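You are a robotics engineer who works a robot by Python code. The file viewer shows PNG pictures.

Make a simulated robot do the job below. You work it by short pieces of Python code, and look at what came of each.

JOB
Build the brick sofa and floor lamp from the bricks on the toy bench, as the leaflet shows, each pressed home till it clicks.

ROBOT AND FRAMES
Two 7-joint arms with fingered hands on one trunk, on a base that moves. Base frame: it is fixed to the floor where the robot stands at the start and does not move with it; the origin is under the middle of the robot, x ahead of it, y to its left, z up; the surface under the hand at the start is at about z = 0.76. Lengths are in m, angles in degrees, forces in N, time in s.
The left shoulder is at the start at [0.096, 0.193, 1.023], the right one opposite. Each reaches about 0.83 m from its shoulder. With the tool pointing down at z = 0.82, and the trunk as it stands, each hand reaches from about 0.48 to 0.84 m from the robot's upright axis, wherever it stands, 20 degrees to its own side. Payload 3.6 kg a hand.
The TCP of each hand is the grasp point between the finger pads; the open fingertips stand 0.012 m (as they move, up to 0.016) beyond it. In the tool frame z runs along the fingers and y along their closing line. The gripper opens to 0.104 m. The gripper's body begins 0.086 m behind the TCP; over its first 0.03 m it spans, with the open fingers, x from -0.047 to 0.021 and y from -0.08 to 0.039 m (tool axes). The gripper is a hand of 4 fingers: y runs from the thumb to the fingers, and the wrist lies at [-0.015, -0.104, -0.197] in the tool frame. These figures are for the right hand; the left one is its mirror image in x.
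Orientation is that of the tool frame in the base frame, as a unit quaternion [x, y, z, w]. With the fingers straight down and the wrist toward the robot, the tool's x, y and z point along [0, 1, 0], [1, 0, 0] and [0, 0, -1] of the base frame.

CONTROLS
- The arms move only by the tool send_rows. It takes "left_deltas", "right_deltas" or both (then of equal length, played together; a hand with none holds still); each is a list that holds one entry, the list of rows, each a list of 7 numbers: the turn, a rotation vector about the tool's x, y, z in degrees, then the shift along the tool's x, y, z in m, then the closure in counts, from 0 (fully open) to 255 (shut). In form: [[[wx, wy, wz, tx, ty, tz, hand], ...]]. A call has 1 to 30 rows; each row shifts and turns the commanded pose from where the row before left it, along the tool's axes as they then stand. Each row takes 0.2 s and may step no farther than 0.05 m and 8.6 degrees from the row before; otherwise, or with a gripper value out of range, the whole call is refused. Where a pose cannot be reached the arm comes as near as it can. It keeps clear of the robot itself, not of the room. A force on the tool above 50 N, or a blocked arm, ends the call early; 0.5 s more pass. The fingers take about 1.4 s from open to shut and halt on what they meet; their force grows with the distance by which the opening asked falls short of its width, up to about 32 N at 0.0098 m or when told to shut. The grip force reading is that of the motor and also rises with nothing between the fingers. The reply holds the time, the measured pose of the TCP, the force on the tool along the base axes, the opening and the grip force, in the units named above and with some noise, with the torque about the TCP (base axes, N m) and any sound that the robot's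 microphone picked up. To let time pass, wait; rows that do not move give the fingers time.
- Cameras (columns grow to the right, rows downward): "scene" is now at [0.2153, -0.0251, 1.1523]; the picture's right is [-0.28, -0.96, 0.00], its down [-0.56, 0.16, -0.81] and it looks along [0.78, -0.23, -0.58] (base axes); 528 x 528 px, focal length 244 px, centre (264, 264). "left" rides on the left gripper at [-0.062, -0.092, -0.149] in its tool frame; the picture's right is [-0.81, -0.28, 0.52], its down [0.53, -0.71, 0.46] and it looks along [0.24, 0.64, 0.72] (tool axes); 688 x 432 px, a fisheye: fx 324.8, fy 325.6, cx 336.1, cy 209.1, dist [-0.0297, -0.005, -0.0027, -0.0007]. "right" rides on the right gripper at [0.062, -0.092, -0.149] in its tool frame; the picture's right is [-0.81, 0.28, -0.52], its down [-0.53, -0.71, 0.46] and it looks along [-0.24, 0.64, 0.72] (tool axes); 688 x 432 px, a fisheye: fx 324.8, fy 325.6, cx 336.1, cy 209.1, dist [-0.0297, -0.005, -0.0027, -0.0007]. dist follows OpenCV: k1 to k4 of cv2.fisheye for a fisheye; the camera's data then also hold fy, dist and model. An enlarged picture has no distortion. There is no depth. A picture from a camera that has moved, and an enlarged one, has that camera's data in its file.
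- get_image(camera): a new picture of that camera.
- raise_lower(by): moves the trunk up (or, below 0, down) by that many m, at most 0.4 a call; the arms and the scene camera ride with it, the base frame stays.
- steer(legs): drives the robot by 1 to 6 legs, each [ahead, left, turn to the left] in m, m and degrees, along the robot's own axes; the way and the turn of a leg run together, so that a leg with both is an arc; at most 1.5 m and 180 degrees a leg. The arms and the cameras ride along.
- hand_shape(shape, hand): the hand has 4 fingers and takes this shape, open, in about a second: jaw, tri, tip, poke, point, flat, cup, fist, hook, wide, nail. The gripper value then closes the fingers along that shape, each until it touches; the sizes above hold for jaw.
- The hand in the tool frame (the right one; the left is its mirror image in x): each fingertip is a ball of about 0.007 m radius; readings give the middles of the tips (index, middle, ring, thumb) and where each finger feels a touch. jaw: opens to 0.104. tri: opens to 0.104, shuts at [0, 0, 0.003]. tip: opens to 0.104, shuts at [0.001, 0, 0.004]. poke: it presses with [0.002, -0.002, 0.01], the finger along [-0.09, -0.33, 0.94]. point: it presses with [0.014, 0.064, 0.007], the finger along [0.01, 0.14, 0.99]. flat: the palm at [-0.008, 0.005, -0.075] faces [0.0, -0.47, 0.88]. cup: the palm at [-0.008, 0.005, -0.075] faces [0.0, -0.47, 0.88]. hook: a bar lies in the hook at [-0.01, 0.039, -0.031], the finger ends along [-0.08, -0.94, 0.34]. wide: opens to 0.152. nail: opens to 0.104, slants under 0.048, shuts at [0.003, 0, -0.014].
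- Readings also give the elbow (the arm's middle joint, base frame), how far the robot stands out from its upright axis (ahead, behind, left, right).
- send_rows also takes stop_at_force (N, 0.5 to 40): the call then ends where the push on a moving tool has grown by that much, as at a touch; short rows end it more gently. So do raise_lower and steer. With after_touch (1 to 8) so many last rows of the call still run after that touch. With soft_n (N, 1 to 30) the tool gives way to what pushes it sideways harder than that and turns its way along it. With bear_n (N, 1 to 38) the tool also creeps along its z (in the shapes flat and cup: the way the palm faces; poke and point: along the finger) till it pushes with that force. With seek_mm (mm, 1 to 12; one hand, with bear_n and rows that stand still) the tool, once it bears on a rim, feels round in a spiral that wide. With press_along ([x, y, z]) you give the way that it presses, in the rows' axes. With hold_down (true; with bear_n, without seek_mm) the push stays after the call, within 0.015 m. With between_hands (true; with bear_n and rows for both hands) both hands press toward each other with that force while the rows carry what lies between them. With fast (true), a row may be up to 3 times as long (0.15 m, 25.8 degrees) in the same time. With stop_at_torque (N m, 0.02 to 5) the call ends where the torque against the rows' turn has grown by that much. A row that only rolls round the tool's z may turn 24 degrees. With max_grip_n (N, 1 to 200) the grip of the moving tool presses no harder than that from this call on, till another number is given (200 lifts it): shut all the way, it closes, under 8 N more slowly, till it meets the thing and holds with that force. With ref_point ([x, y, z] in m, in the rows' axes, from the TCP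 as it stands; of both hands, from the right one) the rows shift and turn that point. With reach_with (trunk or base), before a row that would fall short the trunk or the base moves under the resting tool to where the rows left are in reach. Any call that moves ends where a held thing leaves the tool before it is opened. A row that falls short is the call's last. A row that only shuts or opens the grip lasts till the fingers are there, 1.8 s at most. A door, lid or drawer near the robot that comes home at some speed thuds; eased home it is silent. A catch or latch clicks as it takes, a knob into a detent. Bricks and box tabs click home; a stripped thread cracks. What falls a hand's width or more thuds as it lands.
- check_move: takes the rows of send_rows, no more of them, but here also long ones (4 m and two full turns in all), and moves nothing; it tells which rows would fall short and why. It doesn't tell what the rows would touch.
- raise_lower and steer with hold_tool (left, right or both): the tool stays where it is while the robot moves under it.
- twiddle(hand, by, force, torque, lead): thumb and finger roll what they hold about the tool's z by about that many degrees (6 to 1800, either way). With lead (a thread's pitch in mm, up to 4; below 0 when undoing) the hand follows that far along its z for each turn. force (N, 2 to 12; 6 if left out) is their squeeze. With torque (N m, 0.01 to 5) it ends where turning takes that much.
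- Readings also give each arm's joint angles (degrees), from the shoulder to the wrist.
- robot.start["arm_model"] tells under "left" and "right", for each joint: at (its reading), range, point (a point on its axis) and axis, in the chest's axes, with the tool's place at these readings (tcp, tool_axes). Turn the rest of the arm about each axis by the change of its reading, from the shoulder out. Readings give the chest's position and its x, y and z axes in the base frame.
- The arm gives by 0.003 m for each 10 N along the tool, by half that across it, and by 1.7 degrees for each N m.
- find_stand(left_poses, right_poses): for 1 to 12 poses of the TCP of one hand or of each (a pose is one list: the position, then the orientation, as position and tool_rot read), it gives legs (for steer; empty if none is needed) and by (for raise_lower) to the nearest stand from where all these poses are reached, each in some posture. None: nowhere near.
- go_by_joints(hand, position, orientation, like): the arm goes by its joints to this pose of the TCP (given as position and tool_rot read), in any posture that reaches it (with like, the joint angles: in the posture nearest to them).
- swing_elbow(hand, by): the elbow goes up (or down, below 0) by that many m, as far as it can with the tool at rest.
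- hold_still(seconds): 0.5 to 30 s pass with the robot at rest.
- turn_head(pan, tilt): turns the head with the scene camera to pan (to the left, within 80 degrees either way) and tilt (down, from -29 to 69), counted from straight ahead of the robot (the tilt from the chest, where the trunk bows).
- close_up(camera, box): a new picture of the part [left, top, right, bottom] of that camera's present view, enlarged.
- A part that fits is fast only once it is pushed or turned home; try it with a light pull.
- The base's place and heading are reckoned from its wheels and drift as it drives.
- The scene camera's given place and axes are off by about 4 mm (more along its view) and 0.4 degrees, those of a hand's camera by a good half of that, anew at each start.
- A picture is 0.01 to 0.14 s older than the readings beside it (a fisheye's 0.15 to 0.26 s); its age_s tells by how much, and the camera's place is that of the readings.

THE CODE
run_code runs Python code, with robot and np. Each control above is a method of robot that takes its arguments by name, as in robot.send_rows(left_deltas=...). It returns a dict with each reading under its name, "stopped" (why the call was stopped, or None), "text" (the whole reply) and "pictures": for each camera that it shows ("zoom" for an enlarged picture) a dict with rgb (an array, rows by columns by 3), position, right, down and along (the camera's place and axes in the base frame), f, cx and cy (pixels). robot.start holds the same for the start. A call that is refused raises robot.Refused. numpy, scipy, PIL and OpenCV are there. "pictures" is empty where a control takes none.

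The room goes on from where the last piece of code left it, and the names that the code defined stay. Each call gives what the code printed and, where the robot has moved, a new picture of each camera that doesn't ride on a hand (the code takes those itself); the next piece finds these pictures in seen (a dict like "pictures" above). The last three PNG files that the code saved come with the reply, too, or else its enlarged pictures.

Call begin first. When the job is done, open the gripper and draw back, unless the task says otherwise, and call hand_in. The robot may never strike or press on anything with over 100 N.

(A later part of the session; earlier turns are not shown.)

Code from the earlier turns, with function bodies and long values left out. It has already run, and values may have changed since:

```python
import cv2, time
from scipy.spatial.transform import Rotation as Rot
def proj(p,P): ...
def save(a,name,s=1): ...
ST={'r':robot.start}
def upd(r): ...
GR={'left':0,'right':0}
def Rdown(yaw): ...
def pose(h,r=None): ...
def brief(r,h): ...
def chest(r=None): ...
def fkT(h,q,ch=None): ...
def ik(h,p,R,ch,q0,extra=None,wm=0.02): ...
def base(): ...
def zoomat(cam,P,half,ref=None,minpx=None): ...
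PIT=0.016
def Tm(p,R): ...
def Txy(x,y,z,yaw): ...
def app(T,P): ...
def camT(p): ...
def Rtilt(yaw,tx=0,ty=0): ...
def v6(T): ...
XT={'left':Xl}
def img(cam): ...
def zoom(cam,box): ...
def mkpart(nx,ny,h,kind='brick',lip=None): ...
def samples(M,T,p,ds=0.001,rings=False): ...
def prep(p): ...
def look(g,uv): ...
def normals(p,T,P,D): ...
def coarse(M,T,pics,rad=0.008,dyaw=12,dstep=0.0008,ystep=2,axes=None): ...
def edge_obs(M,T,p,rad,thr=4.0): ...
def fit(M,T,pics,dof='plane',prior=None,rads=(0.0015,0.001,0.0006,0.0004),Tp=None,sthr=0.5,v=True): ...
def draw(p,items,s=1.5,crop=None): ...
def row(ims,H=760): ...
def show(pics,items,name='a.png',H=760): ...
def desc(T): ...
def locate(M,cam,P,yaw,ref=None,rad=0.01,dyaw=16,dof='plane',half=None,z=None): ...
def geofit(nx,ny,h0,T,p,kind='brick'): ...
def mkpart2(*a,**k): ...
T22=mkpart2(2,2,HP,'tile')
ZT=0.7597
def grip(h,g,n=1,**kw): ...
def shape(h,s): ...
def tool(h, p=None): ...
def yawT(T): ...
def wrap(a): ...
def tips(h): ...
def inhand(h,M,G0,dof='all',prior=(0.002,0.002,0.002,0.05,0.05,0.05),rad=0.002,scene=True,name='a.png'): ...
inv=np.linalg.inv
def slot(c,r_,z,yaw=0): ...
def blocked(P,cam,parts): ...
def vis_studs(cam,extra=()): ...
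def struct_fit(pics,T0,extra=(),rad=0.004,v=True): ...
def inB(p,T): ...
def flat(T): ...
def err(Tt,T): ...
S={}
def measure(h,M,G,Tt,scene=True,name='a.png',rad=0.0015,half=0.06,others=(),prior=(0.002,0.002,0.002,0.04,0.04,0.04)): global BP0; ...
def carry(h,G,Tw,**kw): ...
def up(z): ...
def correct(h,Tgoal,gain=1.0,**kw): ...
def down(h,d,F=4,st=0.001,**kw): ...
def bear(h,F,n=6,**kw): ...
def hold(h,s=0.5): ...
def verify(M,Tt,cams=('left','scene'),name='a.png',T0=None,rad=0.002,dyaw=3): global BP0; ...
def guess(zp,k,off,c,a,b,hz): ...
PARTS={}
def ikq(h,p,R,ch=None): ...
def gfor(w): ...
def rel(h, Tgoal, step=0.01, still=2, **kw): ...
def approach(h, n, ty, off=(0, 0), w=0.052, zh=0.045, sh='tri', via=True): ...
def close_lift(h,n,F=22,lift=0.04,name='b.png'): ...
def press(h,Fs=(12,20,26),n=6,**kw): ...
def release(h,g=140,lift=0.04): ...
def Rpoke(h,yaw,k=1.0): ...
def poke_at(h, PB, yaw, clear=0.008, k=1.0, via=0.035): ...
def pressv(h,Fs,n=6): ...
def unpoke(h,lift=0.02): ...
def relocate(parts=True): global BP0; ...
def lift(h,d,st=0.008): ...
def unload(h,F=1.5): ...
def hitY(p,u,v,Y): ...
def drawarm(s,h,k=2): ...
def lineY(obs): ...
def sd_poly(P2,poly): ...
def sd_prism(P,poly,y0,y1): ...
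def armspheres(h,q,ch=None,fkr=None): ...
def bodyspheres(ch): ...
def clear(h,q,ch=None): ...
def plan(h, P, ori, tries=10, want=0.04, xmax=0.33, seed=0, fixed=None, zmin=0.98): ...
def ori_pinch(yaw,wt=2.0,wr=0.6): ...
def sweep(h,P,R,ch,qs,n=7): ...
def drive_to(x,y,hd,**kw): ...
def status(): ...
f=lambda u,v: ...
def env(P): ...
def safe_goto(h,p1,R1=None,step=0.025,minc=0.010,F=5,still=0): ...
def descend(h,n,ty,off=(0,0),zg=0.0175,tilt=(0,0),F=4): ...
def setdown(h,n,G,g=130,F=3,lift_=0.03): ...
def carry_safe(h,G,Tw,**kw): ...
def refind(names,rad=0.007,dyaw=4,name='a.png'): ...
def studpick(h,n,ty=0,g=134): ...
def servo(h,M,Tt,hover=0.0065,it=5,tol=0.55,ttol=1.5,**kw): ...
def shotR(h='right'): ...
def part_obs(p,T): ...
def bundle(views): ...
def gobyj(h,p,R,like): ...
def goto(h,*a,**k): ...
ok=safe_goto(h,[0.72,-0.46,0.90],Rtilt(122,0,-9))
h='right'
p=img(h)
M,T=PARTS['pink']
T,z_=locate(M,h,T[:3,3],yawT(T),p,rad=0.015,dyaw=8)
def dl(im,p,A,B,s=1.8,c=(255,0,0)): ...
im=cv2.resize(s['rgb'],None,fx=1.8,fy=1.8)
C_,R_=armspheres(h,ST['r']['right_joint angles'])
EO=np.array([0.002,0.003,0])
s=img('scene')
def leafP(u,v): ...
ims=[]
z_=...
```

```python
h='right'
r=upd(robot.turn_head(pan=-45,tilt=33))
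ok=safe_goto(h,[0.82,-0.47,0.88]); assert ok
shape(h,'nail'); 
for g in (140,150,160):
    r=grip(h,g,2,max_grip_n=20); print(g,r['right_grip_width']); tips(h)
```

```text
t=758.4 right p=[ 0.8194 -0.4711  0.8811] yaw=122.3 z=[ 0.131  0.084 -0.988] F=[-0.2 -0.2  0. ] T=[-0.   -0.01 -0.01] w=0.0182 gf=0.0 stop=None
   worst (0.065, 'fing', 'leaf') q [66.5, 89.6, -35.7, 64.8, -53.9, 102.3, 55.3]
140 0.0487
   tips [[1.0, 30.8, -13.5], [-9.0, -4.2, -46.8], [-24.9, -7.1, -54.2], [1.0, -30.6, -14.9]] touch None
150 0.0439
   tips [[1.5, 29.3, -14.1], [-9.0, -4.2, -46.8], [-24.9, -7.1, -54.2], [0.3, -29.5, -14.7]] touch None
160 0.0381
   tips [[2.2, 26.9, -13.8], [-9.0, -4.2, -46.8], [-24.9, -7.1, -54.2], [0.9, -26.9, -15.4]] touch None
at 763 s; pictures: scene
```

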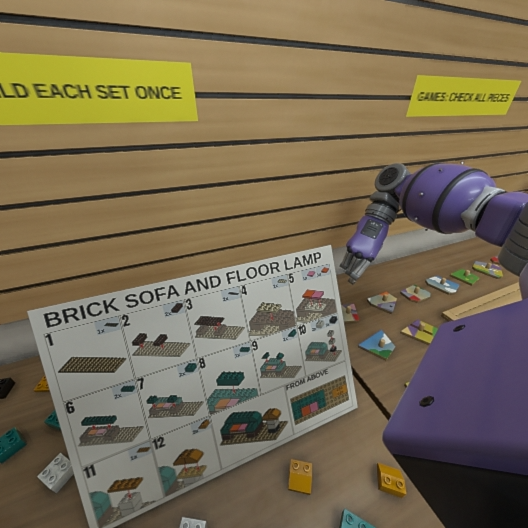

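```python
h='right'; grip(h,150,2)
M,T=PARTS['pink']; Rg=Rtilt(yawT(T)+90,0,-8); tp=np.array([0.001,0,-0.0145])
ok=safe_goto(h,[0.86,-0.40,0.83],Rg); assert ok
ok=safe_goto(h,T[:3,3]+[0,0,0.045]-Rg.apply(tp),Rg,still=2); assert ok
p=img(h); T,z_=locate(M,h,T[:3,3],yawT(T),p,rad=0.006,dyaw=4); PARTS['pink']=(M,T)
save(p['rgb'],'a.png',1.5); show([z_],[(M,T)],'b.png',600); status()
```

```text
t=769.5 right p=[ 0.8584 -0.3992  0.8299] yaw=122.6 z=[ 0.106  0.077 -0.991] F=[-0.1 -0.8  1.3] T=[-0.    0.01  0.02] w=0.0421 gf=0.0 stop=None
   worst (0.033, 'wr2', 'wall') q [73.0, 75.1, -35.3, 64.0, -66.0, 100.6, 63.6]
t=776.0 right p=[ 0.8649 -0.3068  0.7914] yaw=122.1 z=[ 0.12   0.075 -0.99 ] F=[ 0.2 -0.1  0.5] T=[-0.02  0.    0.  ] w=0.0421 gf=0.0 stop=None
   worst (0.023, 'wr2', 'wall') q [71.4, 68.6, -36.9, 74.2, -69.0, 90.0, 74.4]
  fit inl/edges/studs [(174, 183, 0)]
   xyz=[ 0.8624 -0.3083  0.7597] rpy=[ 0.   0.  32.4] 23.9
   left [0.5384 0.4057 0.9996] [120.0, 93.3, -67.1, 110.2, 110.7, -73.9, -21.5] (0.267, 'fing', 'table')
   right [ 0.8649 -0.3068  0.7914] [71.4, 68.6, -36.9, 74.2, -69.0, 90.0, 74.4] (0.026, 'wr2', 'wall')
   body [0.2366 0.2447 0.3901 0.0965] [ 0.342  -0.0753  1.1015]
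at 776 s; pictures: scene, a.png, b.png
```

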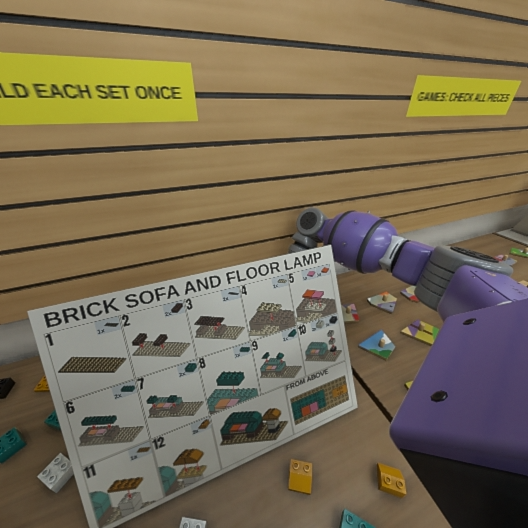

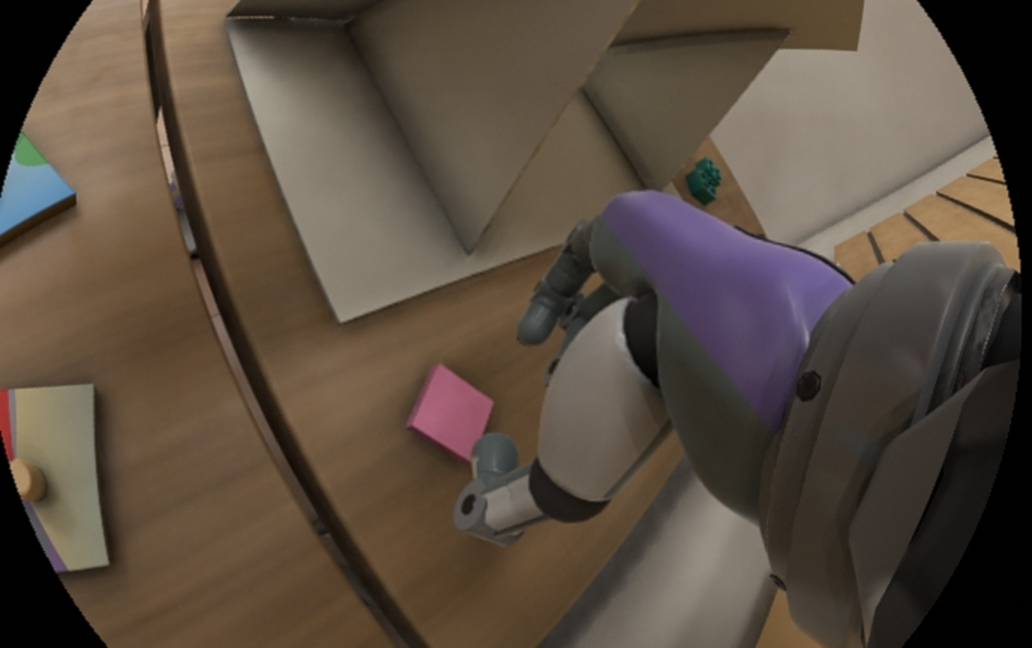

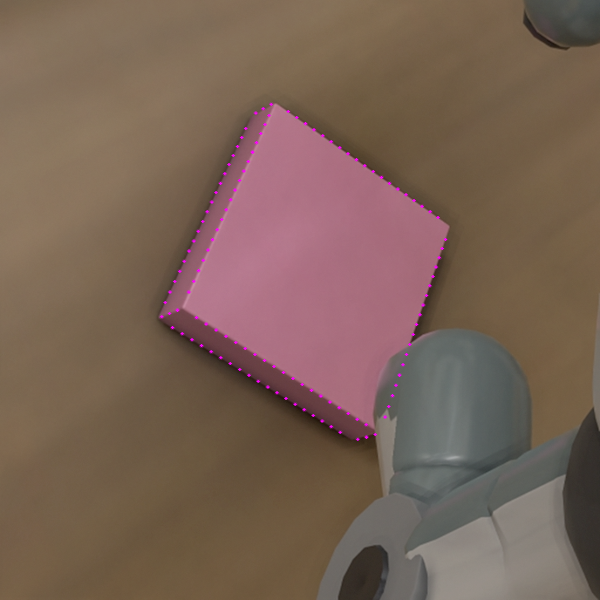

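```python
h='right'
M,T=PARTS['pink']; Rg=Rtilt(yawT(T)+90,0,-7.5); tp=np.array(ST['r']['right_fingertips'])[[0,3]].mean(0); print(tp)
Tn=tool(h,img(h)); dp=Tn[:3,3]-pose(h)[0]
ok=safe_goto(h,T[:3,3]+[0,0,0.020]-Rg.apply(tp)-dp,Rg,still=2,F=3); assert ok
p=img(h); T,z_=locate(M,h,T[:3,3],yawT(T),p,rad=0.003,dyaw=2); PARTS['pink']=(M,T)
Tn=camT(p)@inv(XT[h]); print('tips in tile frame',(app(inv(T)@Tn,np.array(ST['r']['right_fingertips'])[[0,3]])*1000).round(1))
show([zoomat(h,T[:3,3],0.05,p)],[(M,T)],'b.png',700)
```

```text
[ 0.0015 -0.0003 -0.0148]
t=778.1 right p=[ 0.8639 -0.3077  0.764 ] yaw=122.2 z=[ 0.112  0.062 -0.992] F=[-0.4  0.  -0.6] T=[0.04 0.03 0.02] w=0.0421 gf=0.1 stop=None
   worst (0.025, 'wr2', 'wall') q [70.2, 66.8, -38.1, 72.0, -70.7, 88.6, 72.6]
  fit inl/edges/studs [(155, 183, 0)]
   xyz=[ 0.864  -0.31    0.7597] rpy=[ 0.   0.  32.5] 21.3
tips in tile frame [[ -0.5  29.1  19.5]
 [  1.1 -28.7  20.8]]
at 778 s; pictures: scene, b.png
```

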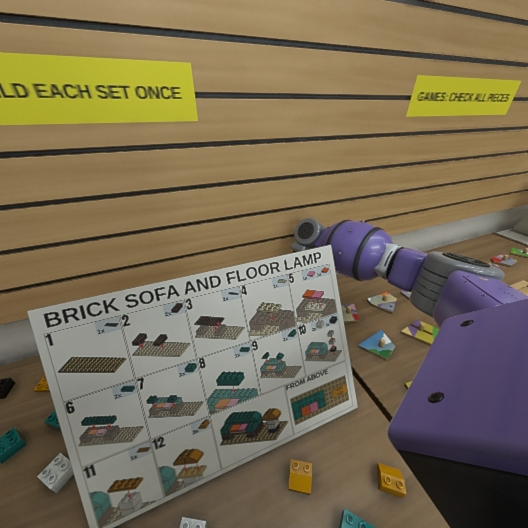

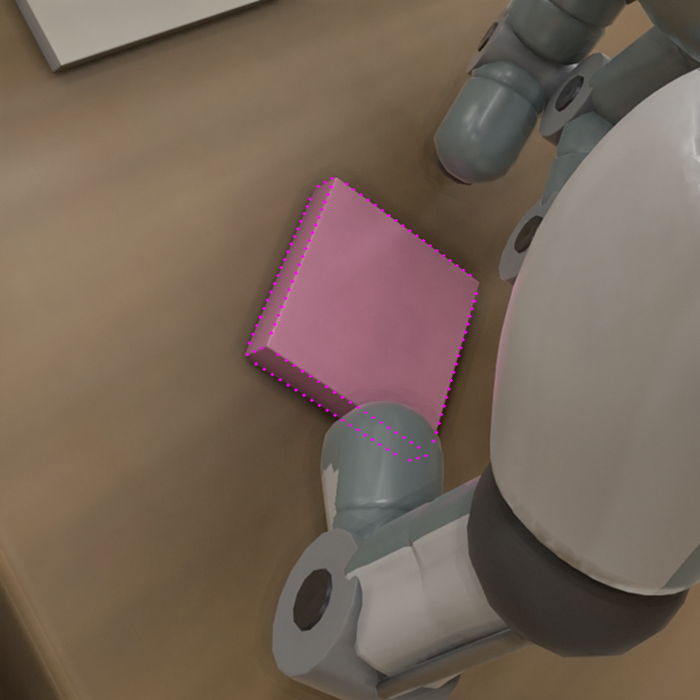

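```python
h='right'
r=down(h,0.016,2.5); tips(h)
v=[float(x) for x in pose(h)[1].inv().apply([0,0,-1.0])]
r=bear(h,3,4,press_along=v); tips(h)
M,T=PARTS['pink']; G=inv(tool(h,img(h)))@T
GR[h]=255
r=bear(h,3,8,press_along=v,max_grip_n=6); tips(h)
r=down(h,-0.014,None,0.002); tips(h)
G,T=inhand(h,M,G,rad=0.003,prior=(0.004,0.004,0.004,0.15,0.15,0.1),scene=False); S['G']=G
```

```text
t=781.5 right p=[ 0.8649 -0.3077  0.7541] yaw=122.2 z=[ 0.112  0.062 -0.992] F=[ 0.4 -0.1  0.8] T=[-0.01  0.04  0.03] w=0.0422 gf=0.1 stop=stopped in row 14 (right hand): the force on the tool changed by as much as was asked; the commanded pose now lies on the row's line, as far along as the tool got
   > stopped in row 14 (right hand): the force on the tool changed by as much as was asked; the commanded pose now lies on the row's line, as far along as the tool got
   tips [[0.7, 28.3, -15.1], [-9.0, -4.2, -46.8], [-24.9, -7.1, -54.2], [0.6, -29.2, -15.1]] touch [[0.0055, 0.0253, -0.0055], None, None, None]
t=782.7 right p=[ 0.8649 -0.3074  0.7538] yaw=122.2 z=[ 0.113  0.064 -0.992] F=[-0.1 -0.4  3.3] T=[0.04 0.06 0.01] w=0.0422 gf=0.0 stop=None
   tips [[0.7, 28.3, -15.1], [-9.0, -4.2, -46.8], [-24.9, -7.1, -54.2], [0.6, -29.2, -15.1]] touch [[0.0056, 0.025, -0.0059], None, None, None]
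t=785.3 right p=[ 0.8646 -0.3077  0.7541] yaw=122.0 z=[ 0.111  0.063 -0.992] F=[-0.3  0.2  2.3] T=[ 0.    0.02 -0.01] w=0.0263 gf=5.7 stop=None
   tips [[3.5, 20.0, -13.7], [-8.4, -2.4, -58.6], [-24.6, -5.2, -66.0], [2.3, -22.0, -14.3]] touch [[-0.0001, 0.0152, -0.0104], None, None, [0.0001, -0.0165, -0.0095]]
t=787.0 right p=[ 0.8652 -0.3065  0.7664] yaw=122.0 z=[ 0.111  0.063 -0.992] F=[-0.6 -0.3  0.8] T=[-0.03  0.01  0.04] w=0.0263 gf=2.8 stop=None
   tips [[3.0, 19.5, -12.8], [-8.8, -4.0, -54.5], [-24.5, -4.7, -62.4], [2.3, -22.0, -14.3]] touch [[-0.0024, 0.0151, -0.0079], None, None, [-0.0027, -0.0169, -0.0076]]
  fit inl/edges/studs [(67, 183, 0)]
   world xyz=[ 0.8641 -0.3154  0.7764] rpy=[-3.   2.8 31.3] in hand xyz=[ 0.0058 -0.0059 -0.0089] rpy=[ 177.3  -10.2 -179.2]
at 787 s; pictures: scene, a.png
```

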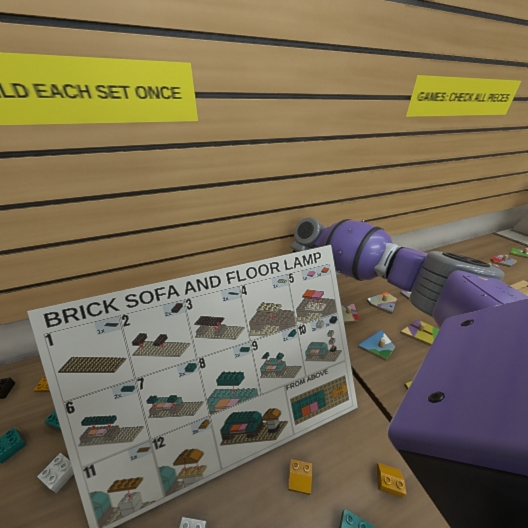

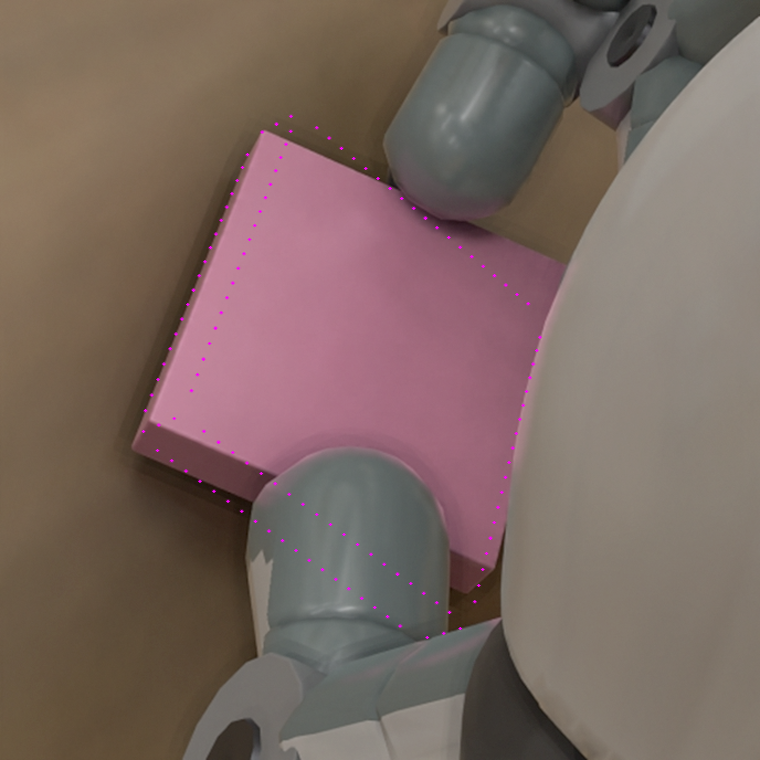

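```python
h='right'
def inhand_multi(h,M,G,tilts=(-30,-20,-10,0,10,20,30),axis='y',name='a.png',cz=0.004,others=()):
    p=img(h); Tt=camT(p)@inv(XT[h]); z_=zoomat(h,app(Tt@G,M['c']),M['nx']*PIT/2+0.014,p); best=None
    pics=[z_]+[zoomat(c,app(Tt@G,M['c']),0.04) for c in others]
    for t in tilts:
        c=app(G,[0,0,cz]); D=Tm(c,Rot.from_euler(axis,t,degrees=True))@Tm(-c,Rot.identity())
        T,sc=coarse(M,Tt@D@G,pics,0.003,4,0.0005,2)
        print('   tilt',t,round(float(sc),1))
        if best is None or sc>best[0]: best=(sc,T)
    T=fit(M,best[1],pics,'all',(0.003,0.003,0.003,0.15,0.15,0.1)); G=inv(Tt)@T; print('   world',desc(T),'in hand',desc(G)); show(pics,[(M,T)],name); return G,T
r=hold(h,1.5); tips(h)
G0=Tm([0.0025,-0.001,-0.0045],Rot.from_euler('xyz',[180,0,180],degrees=True))
G,T=inhand_multi(h,M,G0,tilts=(-45,-35,-25,-15,0,15,25,35,45))
```

```text
t=788.5 right p=[ 0.8653 -0.3065  0.7664] yaw=122.2 z=[ 0.112  0.062 -0.992] F=[-0.3 -0.5 -0.1] T=[-0.03  0.02  0.  ] w=0.0263 gf=3.0 stop=None
   tips [[3.0, 19.5, -12.8], [-8.8, -4.0, -54.5], [-24.5, -4.7, -62.4], [2.3, -22.0, -14.3]] touch [[-0.0024, 0.0148, -0.0086], None, None, [-0.002, -0.0172, -0.0077]]
   tilt -45 12.2
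   tilt -35 14.4
   tilt -25 15.6
   tilt -15 16.5
   tilt 0 16.2
   tilt 15 11.9
   tilt 25 9.6
   tilt 35 8.1
   tilt 45 6.7
  fit inl/edges/studs [(112, 183, 0)]
   world xyz=[ 0.8645 -0.3081  0.7704] rpy=[ -1.2 -17.9  34.2] in hand xyz=[ 0.0024  0.0001 -0.0025] rpy=[179.4  10.5 178.1]
at 789 s; pictures: scene, a.png
```

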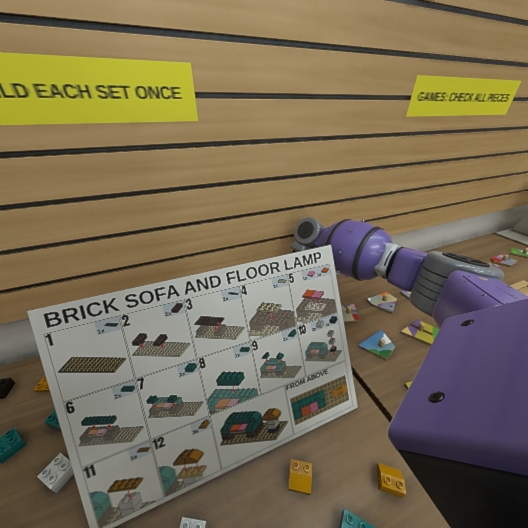

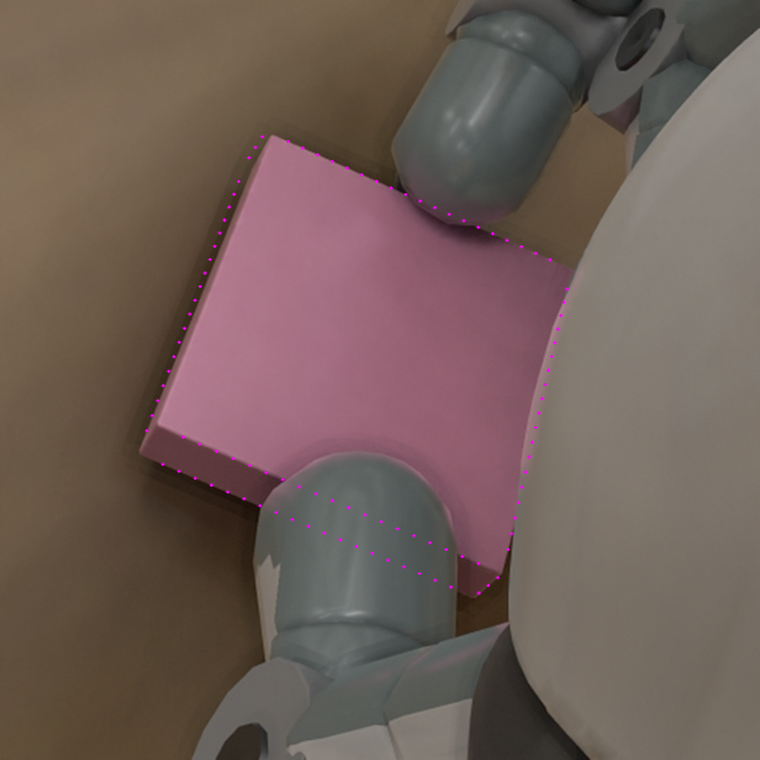

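```python
h='right'; S['G']=G
ok=safe_goto(h,pose(h)[0]+[-0.002,-0.005,0.012]); assert ok
ok=safe_goto(h,[0.856,-0.345,0.805]); assert ok; tips(h)
ok=safe_goto(h,[0.835,-0.425,0.812]); assert ok; tips(h)
ok=safe_goto(h,[0.72,-0.435,0.812],Rtilt(118,0,0)); assert ok; tips(h)
p=img(h); save(p['rgb'],'a.png',1.5); status()
```

```text
t=789.4 right p=[ 0.8638 -0.3118  0.7799] yaw=122.2 z=[ 0.106  0.065 -0.992] F=[-0.6  0.6  0. ] T=[ 0.02 -0.01 -0.02] w=0.0263 gf=3.0 stop=None
   worst (0.026, 'wr2', 'wall') q [70.9, 68.0, -37.5, 72.7, -69.7, 90.1, 73.4]
t=791.9 right p=[ 0.8549 -0.3447  0.8065] yaw=122.3 z=[ 0.106  0.065 -0.992] F=[-0.  -0.1  0.8] T=[-0.02  0.01  0.02] w=0.0263 gf=3.0 stop=None
   worst (0.03, 'wr2', 'wall') q [70.0, 73.0, -35.8, 73.0, -66.4, 93.0, 71.4]
   tips [[3.0, 19.5, -12.8], [-8.8, -4.0, -54.5], [-24.5, -4.7, -62.4], [2.3, -22.0, -14.3]] touch [[-0.0021, 0.0152, -0.0079], None, None, [-0.0019, -0.0177, -0.0084]]
t=797.1 right p=[ 0.8333 -0.4239  0.8112] yaw=122.4 z=[ 0.109  0.063 -0.992] F=[-0.6  0.4 -0.1] T=[ 0.05 -0.01  0.  ] w=0.0263 gf=2.8 stop=None
   worst (0.039, 'wr2', 'wall') q [62.8, 81.6, -35.1, 67.8, -59.6, 94.7, 59.2]
   tips [[3.0, 19.5, -12.8], [-8.8, -4.0, -54.5], [-24.5, -4.7, -62.4], [2.3, -22.0, -14.3]] touch [[-0.0016, 0.0151, -0.0089], None, None, [-0.0021, -0.0168, -0.0074]]
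t=804.0 right p=[ 0.7197 -0.4357  0.8117] yaw=117.9 z=[ 0.004  0.    -1.   ] F=[ 0.  -0.5  0. ] T=[0. 0. 0.] w=0.0263 gf=3.2 stop=None
   worst (0.04, 'fing', 'leaf') q [51.3, 108.2, -54.3, 94.3, -35.3, 72.3, 54.4]
   tips [[3.0, 19.5, -12.8], [-8.8, -4.0, -54.5], [-24.5, -4.7, -62.4], [2.3, -22.0, -14.3]] touch [[-0.0023, 0.015, -0.0081], None, None, [-0.0023, -0.0167, -0.0077]]
   left [0.5385 0.4058 0.9996] [120.0, 93.3, -67.1, 110.2, 110.7, -73.9, -21.5] (0.267, 'fing', 'table')
   right [ 0.7197 -0.4357  0.8117] [51.3, 108.2, -54.3, 94.3, -35.3, 72.3, 54.4] (0.04, 'fing', 'leaf')
   body [0.2366 0.2447 0.3901 0.0965] [ 0.342  -0.0753  1.1015]
at 804 s; pictures: scene, a.png
```

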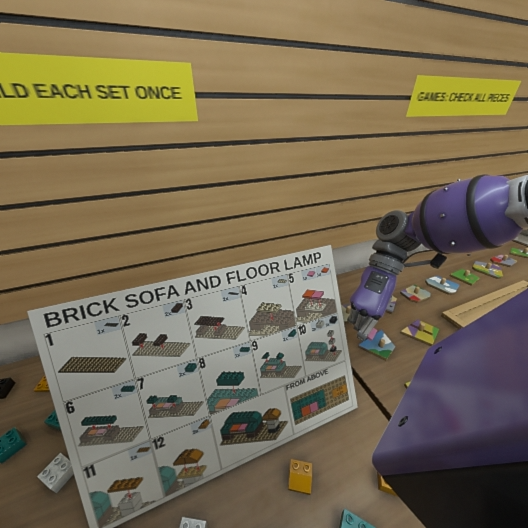

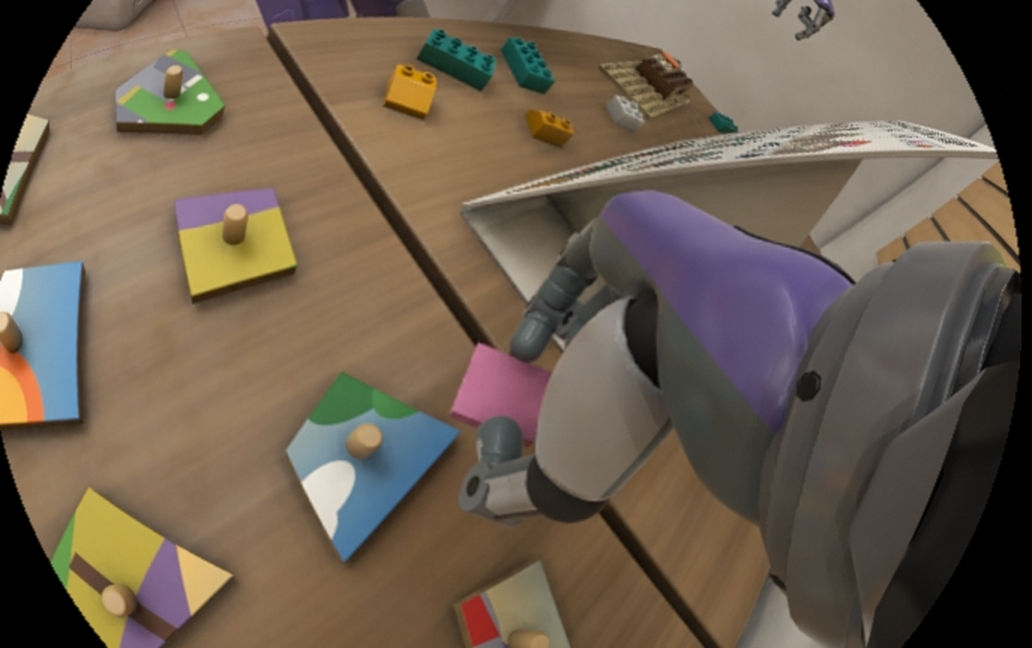

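```python
h='right'
ok=safe_goto(h,[0.66,-0.435,0.815],Rtilt(112,0,0)); assert ok
r=drive_to(0.13,-0.10,22); tips(h); status(); assert not r['stopped']
print(ikq(h,[0.47,-0.30,0.82],Rdown(100)))
```

```text
t=807.7 right p=[ 0.66   -0.4375  0.8137] yaw=112.0 z=[ 0.003 -0.001 -1.   ] F=[-0.2 -1.4 -0.5] T=[-0.02 -0.05 -0.01] w=0.0263 gf=2.7 stop=None
   worst (0.034, 'fing', 'leaf') q [54.7, 118.7, -68.5, 106.7, -27.3, 61.5, 49.0]
base [ 0.1307 -0.1028 22.3   ] None [0.486, 0.28, 0.575, 0.633]
   tips [[3.0, 19.5, -12.8], [-8.8, -4.0, -54.5], [-24.5, -4.7, -62.4], [2.3, -22.0, -14.3]] touch [[-0.0023, 0.0149, -0.0083], None, None, [-0.0017, -0.0175, -0.0074]]
   left [0.3909 0.4056 1.0002] [120.0, 93.3, -67.1, 110.2, 110.7, -73.9, -21.5] (0.267, 'fing', 'table')
   right [ 0.5141 -0.436   0.8128] [54.6, 118.6, -68.5, 106.6, -27.3, 61.5, 49.0] (0.08, 'fing', 'table')
   body [0.3646 0.3712 0.5377 0.2157] [ 0.1944 -0.0754  1.1017]
(array([ 81., 118., -80., 136., -52.,  44.,  94.]), np.float64(0.0), 8)
at 810 s; pictures: scene
```

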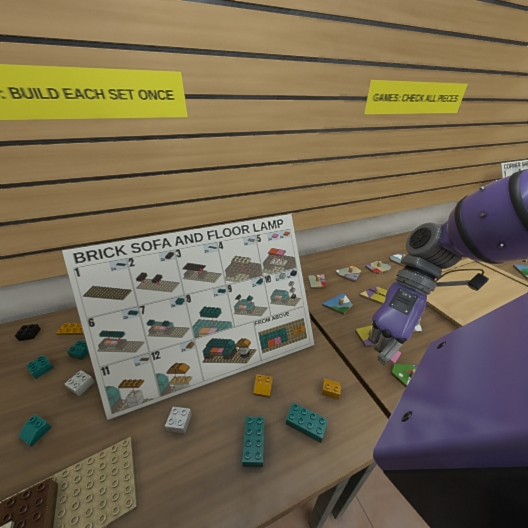

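```python
h='right'
ok=safe_goto(h,[0.53,-0.38,0.82],Rtilt(102,0,0)); assert ok
r=drive_to(0.06,-0.10,0,hold_tool='right'); tips(h); status(); assert not r['stopped']
ok=safe_goto(h,[0.525,-0.25,0.82],Rtilt(97,0,0)); assert ok
r=drive_to(0.003,0.08,0); tips(h); status(); assert not r['stopped']
r=upd(robot.turn_head(pan=-15,tilt=38))
s2=relocate(True); p=img(h); save(p['rgb'],'a.png',1.5)
```

```text
t=813.4 right p=[ 0.5284 -0.3784  0.8192] yaw=101.8 z=[ 0.003 -0.001 -1.   ] F=[0.5 0.1 0.5] T=[0.01 0.02 0.03] w=0.0263 gf=3.4 stop=None
   worst (0.085, 'fing', 'table') q [52.3, 119.5, -62.4, 115.1, -25.0, 50.5, 62.8]
base [ 0.0601 -0.1003 -0.2   ] None [0.554, 0.28, 0.575, 0.514]
   tips [[3.0, 19.5, -12.8], [-8.8, -4.0, -54.5], [-24.5, -4.7, -62.4], [2.3, -22.0, -14.3]] touch [[-0.0023, 0.0147, -0.0073], None, None, [-0.0027, -0.0165, -0.0068]]
   left [0.4929 0.271  0.9996] [120.1, 93.2, -67.0, 110.1, 110.7, -74.1, -21.4] (0.25, 'fing', 'leaf')
   right [ 0.5297 -0.3804  0.8198] [73.6, 55.4, -31.0, 90.2, -79.2, 97.3, 102.7] (0.087, 'fing', 'table')
   body [0.4204 0.4295 0.5919 0.2873] [ 0.1288 -0.0985  1.1004]
t=826.5 right p=[ 0.5245 -0.2512  0.8192] yaw=96.8 z=[ 0.006  0.002 -1.   ] F=[ 0.1  0.9 -0.5] T=[ 0.   -0.03  0.  ] w=0.0263 gf=3.0 stop=None
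   worst (0.087, 'fing', 'table') q [75.0, 45.7, -36.7, 103.9, -87.8, 88.4, 125.8]
base [ 0.0039  0.0831 -0.3   ] None [0.541, 0.281, 0.576, 0.482]
   tips [[3.0, 19.5, -12.8], [-8.8, -4.0, -54.5], [-24.5, -4.7, -62.4], [2.3, -22.0, -14.3]] touch [[-0.0021, 0.0152, -0.0083], None, None, [-0.0022, -0.0167, -0.0072]]
   left [0.4378 0.4531 0.9995] [120.1, 93.3, -67.0, 110.1, 110.7, -74.1, -21.5] (0.267, 'fing', 'table')
   right [ 0.4671 -0.0703  0.821 ] [75.0, 45.7, -36.7, 103.8, -87.8, 88.3, 125.8] (0.089, 'fing', 'table')
   body [0.4704 0.4841 0.6488 0.3355] [0.072  0.0829 1.1014]
   struct[scene] studs 64/64 med 0.04 xyz=[0.5162 0.1461 0.7596] rpy=[  0.1   0.  -83.8]
   shift xyz=[ 0.0021 -0.0004  0.    ] rpy=[0.  0.  0.1]
at 830 s; pictures: scene, a.png
```

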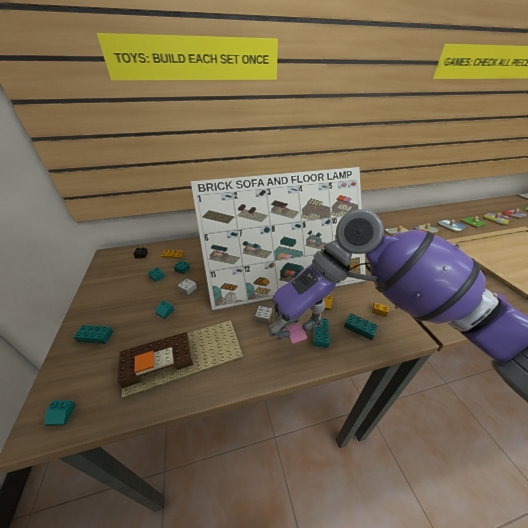

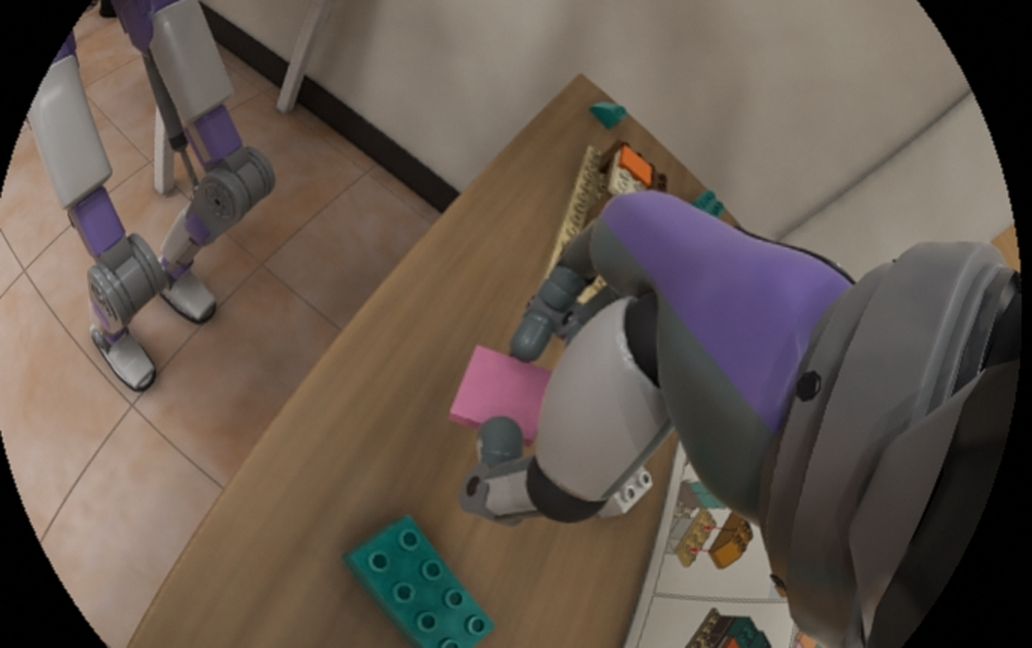

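```python
h='right'; EO=np.array([-0.004,-0.004,0]); M=T22
G,T=inhand_multi(h,M,S['G'],tilts=(-6,0,6),others=('scene',),name=None); S['G']=G
Tw=Txy(0.472,-0.042,ZT+0.025,7)
print(yawT(T))
ok=carry_safe(h,G,Tw,still=2); assert ok
G,T=inhand_multi(h,M,S['G'],tilts=(0,),others=('scene',)); S['G']=G
```

```text
tilt -6 27.1
   tilt 0 24.2
   tilt 6 21.9
  fit inl/edges/studs [(32, 151, 0), (99, 183, 0)]
   world xyz=[ 0.4652 -0.0725  0.8239] rpy=[  0.8 -18.9   6.6] in hand xyz=[ 0.005  -0.0014 -0.0034] rpy=[-179.4   18.5 -179.8]
Traceback (most recent call last):
  File "code127", line 2, in <module>
    G,T=inhand_multi(h,M,S['G'],tilts=(-6,0,6),others=('scene',),name=None); S['G']=G
        ~~~~~~~~~~~~^^^^^^^^^^^^^^^^^^^^^^^^^^^^^^^^^^^^^^^^^^^^^^^^^^^^^^^
  File "code123", line 10, in inhand_multi
    T=fit(M,best[1],pics,'all',(0.003,0.003,0.003,0.15,0.15,0.1)); G=inv(Tt)@T; print('   world',desc(T),'in hand',desc(G)); show(pics,[(M,T)],name); return G,T
                                                                                                                             ~~~~^^^^^^^^^^^^^^^^^^^
  File "code22", line 102, in show
    def show(pics,items,name='a.png',H=760): save(row([draw(p,items,H/p['rgb'].shape[0]) for p in pics],H),name)
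                                             ~~~~^^^^^^^^^^^^^^^^^^^^^^^^^^^^^^^^^^^^^^^^^^^^^^^^^^^^^^^^^^^^^^^
  File "code2", line 26, in save
    im.save(name)
    ~~~~~~~^^^^^^
ValueError: unknown file extension:
at 830 s; pictures: 1361_zoom.png, 1363_zoom.png
```

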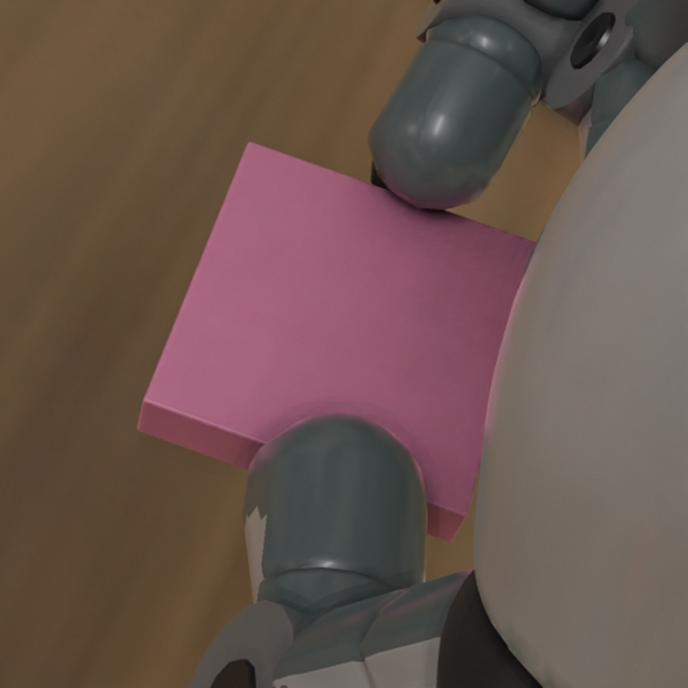

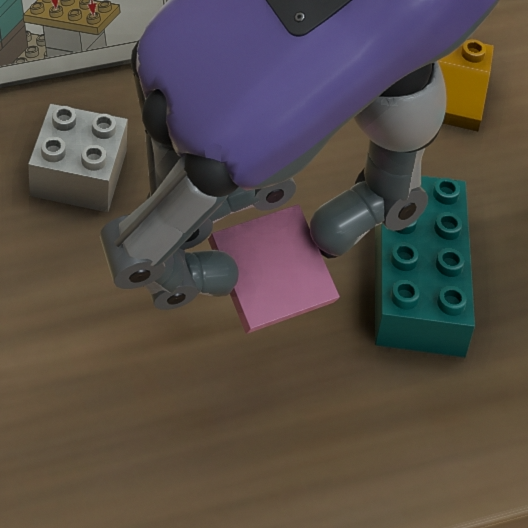

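```python
h='right'; M=T22
G=Tm([0.004,-0.001,-0.0034],Rot.from_euler('xyz',[180,18.5,180],degrees=True)); S['G']=G
ok=safe_goto(h,[0.472,-0.042,ZT+0.02],Rtilt(97,0,9),still=2); assert ok
print(desc(tool(h)@G))
r=down(h,0.012,2.0); 
if not r['stopped']: r=down(h,0.014,2.0)
tips(h)
p=img(h); c=app(tool(h)@G,[0,0,0.003]); save(row([zoomat(h,c,0.035,p)['rgb'],zoomat('scene',c,0.04)['rgb']]),'a.png')
```

```text
t=832.8 right p=[ 0.4729 -0.0428  0.7802] yaw=97.1 z=[-0.16  -0.015 -0.987] F=[ 0.4 -0.3 -0.5] T=[0.   0.   0.01] w=0.0263 gf=3.5 stop=None
   worst (0.048, 'fing', 'table') q [77.5, 37.3, -42.6, 92.3, -88.9, 91.4, 126.3]
xyz=[ 0.4696 -0.0442  0.7842] rpy=[ 0.3 -9.3  7.1]
t=835.6 right p=[ 0.4722 -0.0419  0.7688] yaw=97.1 z=[-0.159 -0.017 -0.987] F=[-0.8  0.1 -1.1] T=[-0.01  0.   -0.02] w=0.0263 gf=3.1 stop=None
t=838.9 right p=[ 0.4739 -0.0415  0.7561] yaw=97.1 z=[-0.159 -0.017 -0.987] F=[ 0.7  0.1 -0.2] T=[-0.03 -0.06  0.02] w=0.0264 gf=3.4 stop=stopped in row 14 (right hand): the force on the tool changed by as much as was asked; the commanded pose now lies on the row's line, as far along as the tool got
   > stopped in row 14 (right hand): the force on the tool changed by as much as was asked; the commanded pose now lies on the row's line, as far along as the tool got
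   tips [[2.0, 20.6, -14.7], [-8.8, -4.0, -54.5], [-24.5, -4.7, -62.4], [2.3, -22.0, -14.3]] touch [[-0.0006, 0.0145, -0.0088], None, None, [-0.001, -0.017, -0.0077]]
at 839 s; pictures: scene, a.png
```

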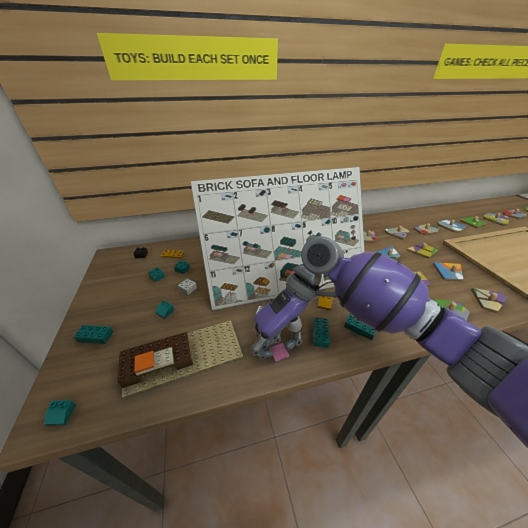

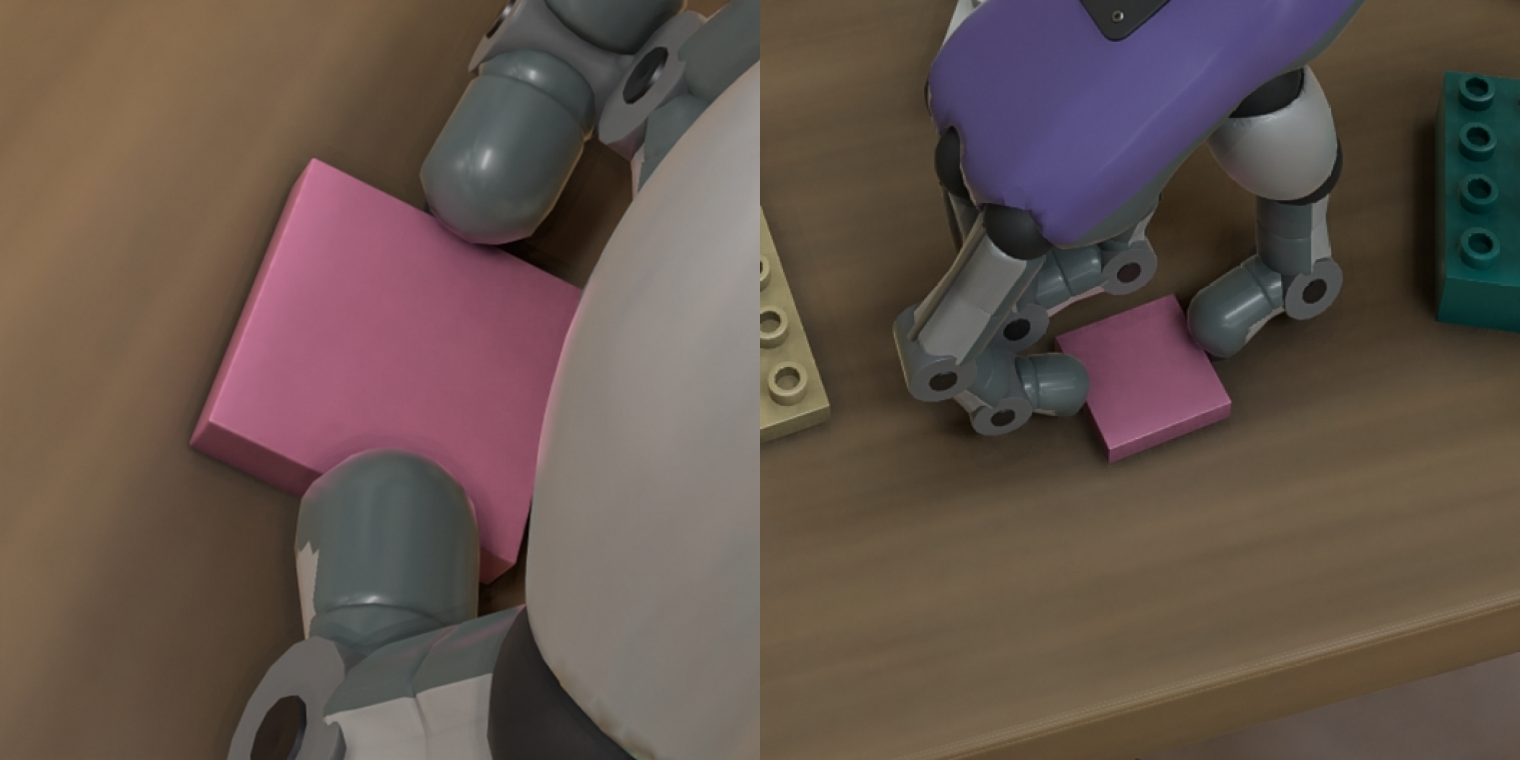

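```python
h='right'
r=grip(h,150,3); brief(r,h); r=down(h,-0.010,None,0.002); lift(h,0.05)
PARTS['pink']=(T22,Txy(0.471,-0.043,ZT,7))
ok=safe_goto(h,[0.40,-0.22,0.95],Rtilt(97,0,0),step=0.06); assert ok
q1,e,m=ik(h,np.array([0.42,-0.18,0.96]),Rdown(5),chest(),np.array([120,75,-70,128,-105,74,-135.])); print(q1.round(0),e,m)
qa=np.array(ST['r']['right_joint angles']); w=(9,)
for s_ in np.linspace(0,1,21):
    q=qa+(q1-qa)*s_; w=min(w,clear(h,q))
print(w,[fkT(h,qa+(q1-qa)*s_)[0].round(2).tolist() for s_ in np.linspace(0,1,6)])
if w[0]>0.08:
    r=gobyj(h,np.array([0.42,-0.18,0.96]),Rdown(5),q1)
refind(['pink','teal1','teal2','white1','amber1'])
```

```text
t=840.5 right p=[ 0.474  -0.0416  0.7559] yaw=97.1 z=[-0.159 -0.017 -0.987] F=[-0.2 -0.7  0.1] T=[0.03 0.01 0.  ] w=0.0425 gf=0.0 stop=None
t=841.8 right p=[ 0.4744 -0.0403  0.767 ] yaw=97.1 z=[-0.159 -0.017 -0.987] F=[-0.5 -0.3  0.2] T=[-0.01 -0.02 -0.02] w=0.0425 gf=0.1 stop=None
t=843.7 right p=[ 0.4735 -0.0421  0.8165] yaw=97.1 z=[-0.157 -0.017 -0.987] F=[ 0.4 -0.4  0.6] T=[ 0.    0.   -0.01] w=0.0425 gf=0.1 stop=None
t=854.8 right p=[ 0.3986 -0.2207  0.9513] yaw=97.2 z=[-0.002  0.008 -1.   ] F=[-0.6  0.8 -0.5] T=[ 0.    0.02 -0.03] w=0.0425 gf=0.1 stop=None
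   worst (0.116, 'fing', 'table') q [71.7, 72.8, -19.5, 107.1, -61.4, 98.9, 117.4]
[ 122.   87.  -74.  142. -107.   76. -128.] 3.457336294891684e-06 2.413010711218874
(0.196, 'fing', 'table') [[0.4, -0.22, 0.95], [0.45, -0.22, 0.95], [0.47, -0.2, 0.97], [0.46, -0.17, 0.98], [0.44, -0.16, 0.97], [0.42, -0.18, 0.96]]
t=859.6 right p=[ 0.4203 -0.1804  0.9594] yaw=4.9 z=[-0.    -0.004 -1.   ] F=[-0.2 -0.8 -0.3] T=[ 0.03  0.01 -0.01] w=0.0425 gf=0.1 stop=None
[102.2, 86.2, -54.8, 141.6, -107.9, 76.8, -128.3]
pink   fit inl/edges/studs [(176, 183, 0)]
   xyz=[ 0.4712 -0.0437  0.7597] rpy=[0.  0.  7.4] 24.2
teal1   fit inl/edges/studs [(157, 241, 8)]
   xyz=[ 0.4913 -0.1459  0.7597] rpy=[  0.    0.  -23.9] 21.6
teal2   fit inl/edges/studs [(207, 273, 8)]
   xyz=[ 0.4827 -0.239   0.7597] rpy=[   0.     0.  -139.5] 23.5
white1   fit inl/edges/studs [(195, 222, 4)]
   xyz=[ 0.5698 -0.037   0.7597] rpy=[   0.     0.  -119.3] 22.8
amber1   fit inl/edges/studs [(64, 150, 2)]
   xyz=[ 0.5705 -0.1947  0.7597] rpy=[  0.    0.  147.3] 23.7
at 860 s; pictures: scene, a.png
```

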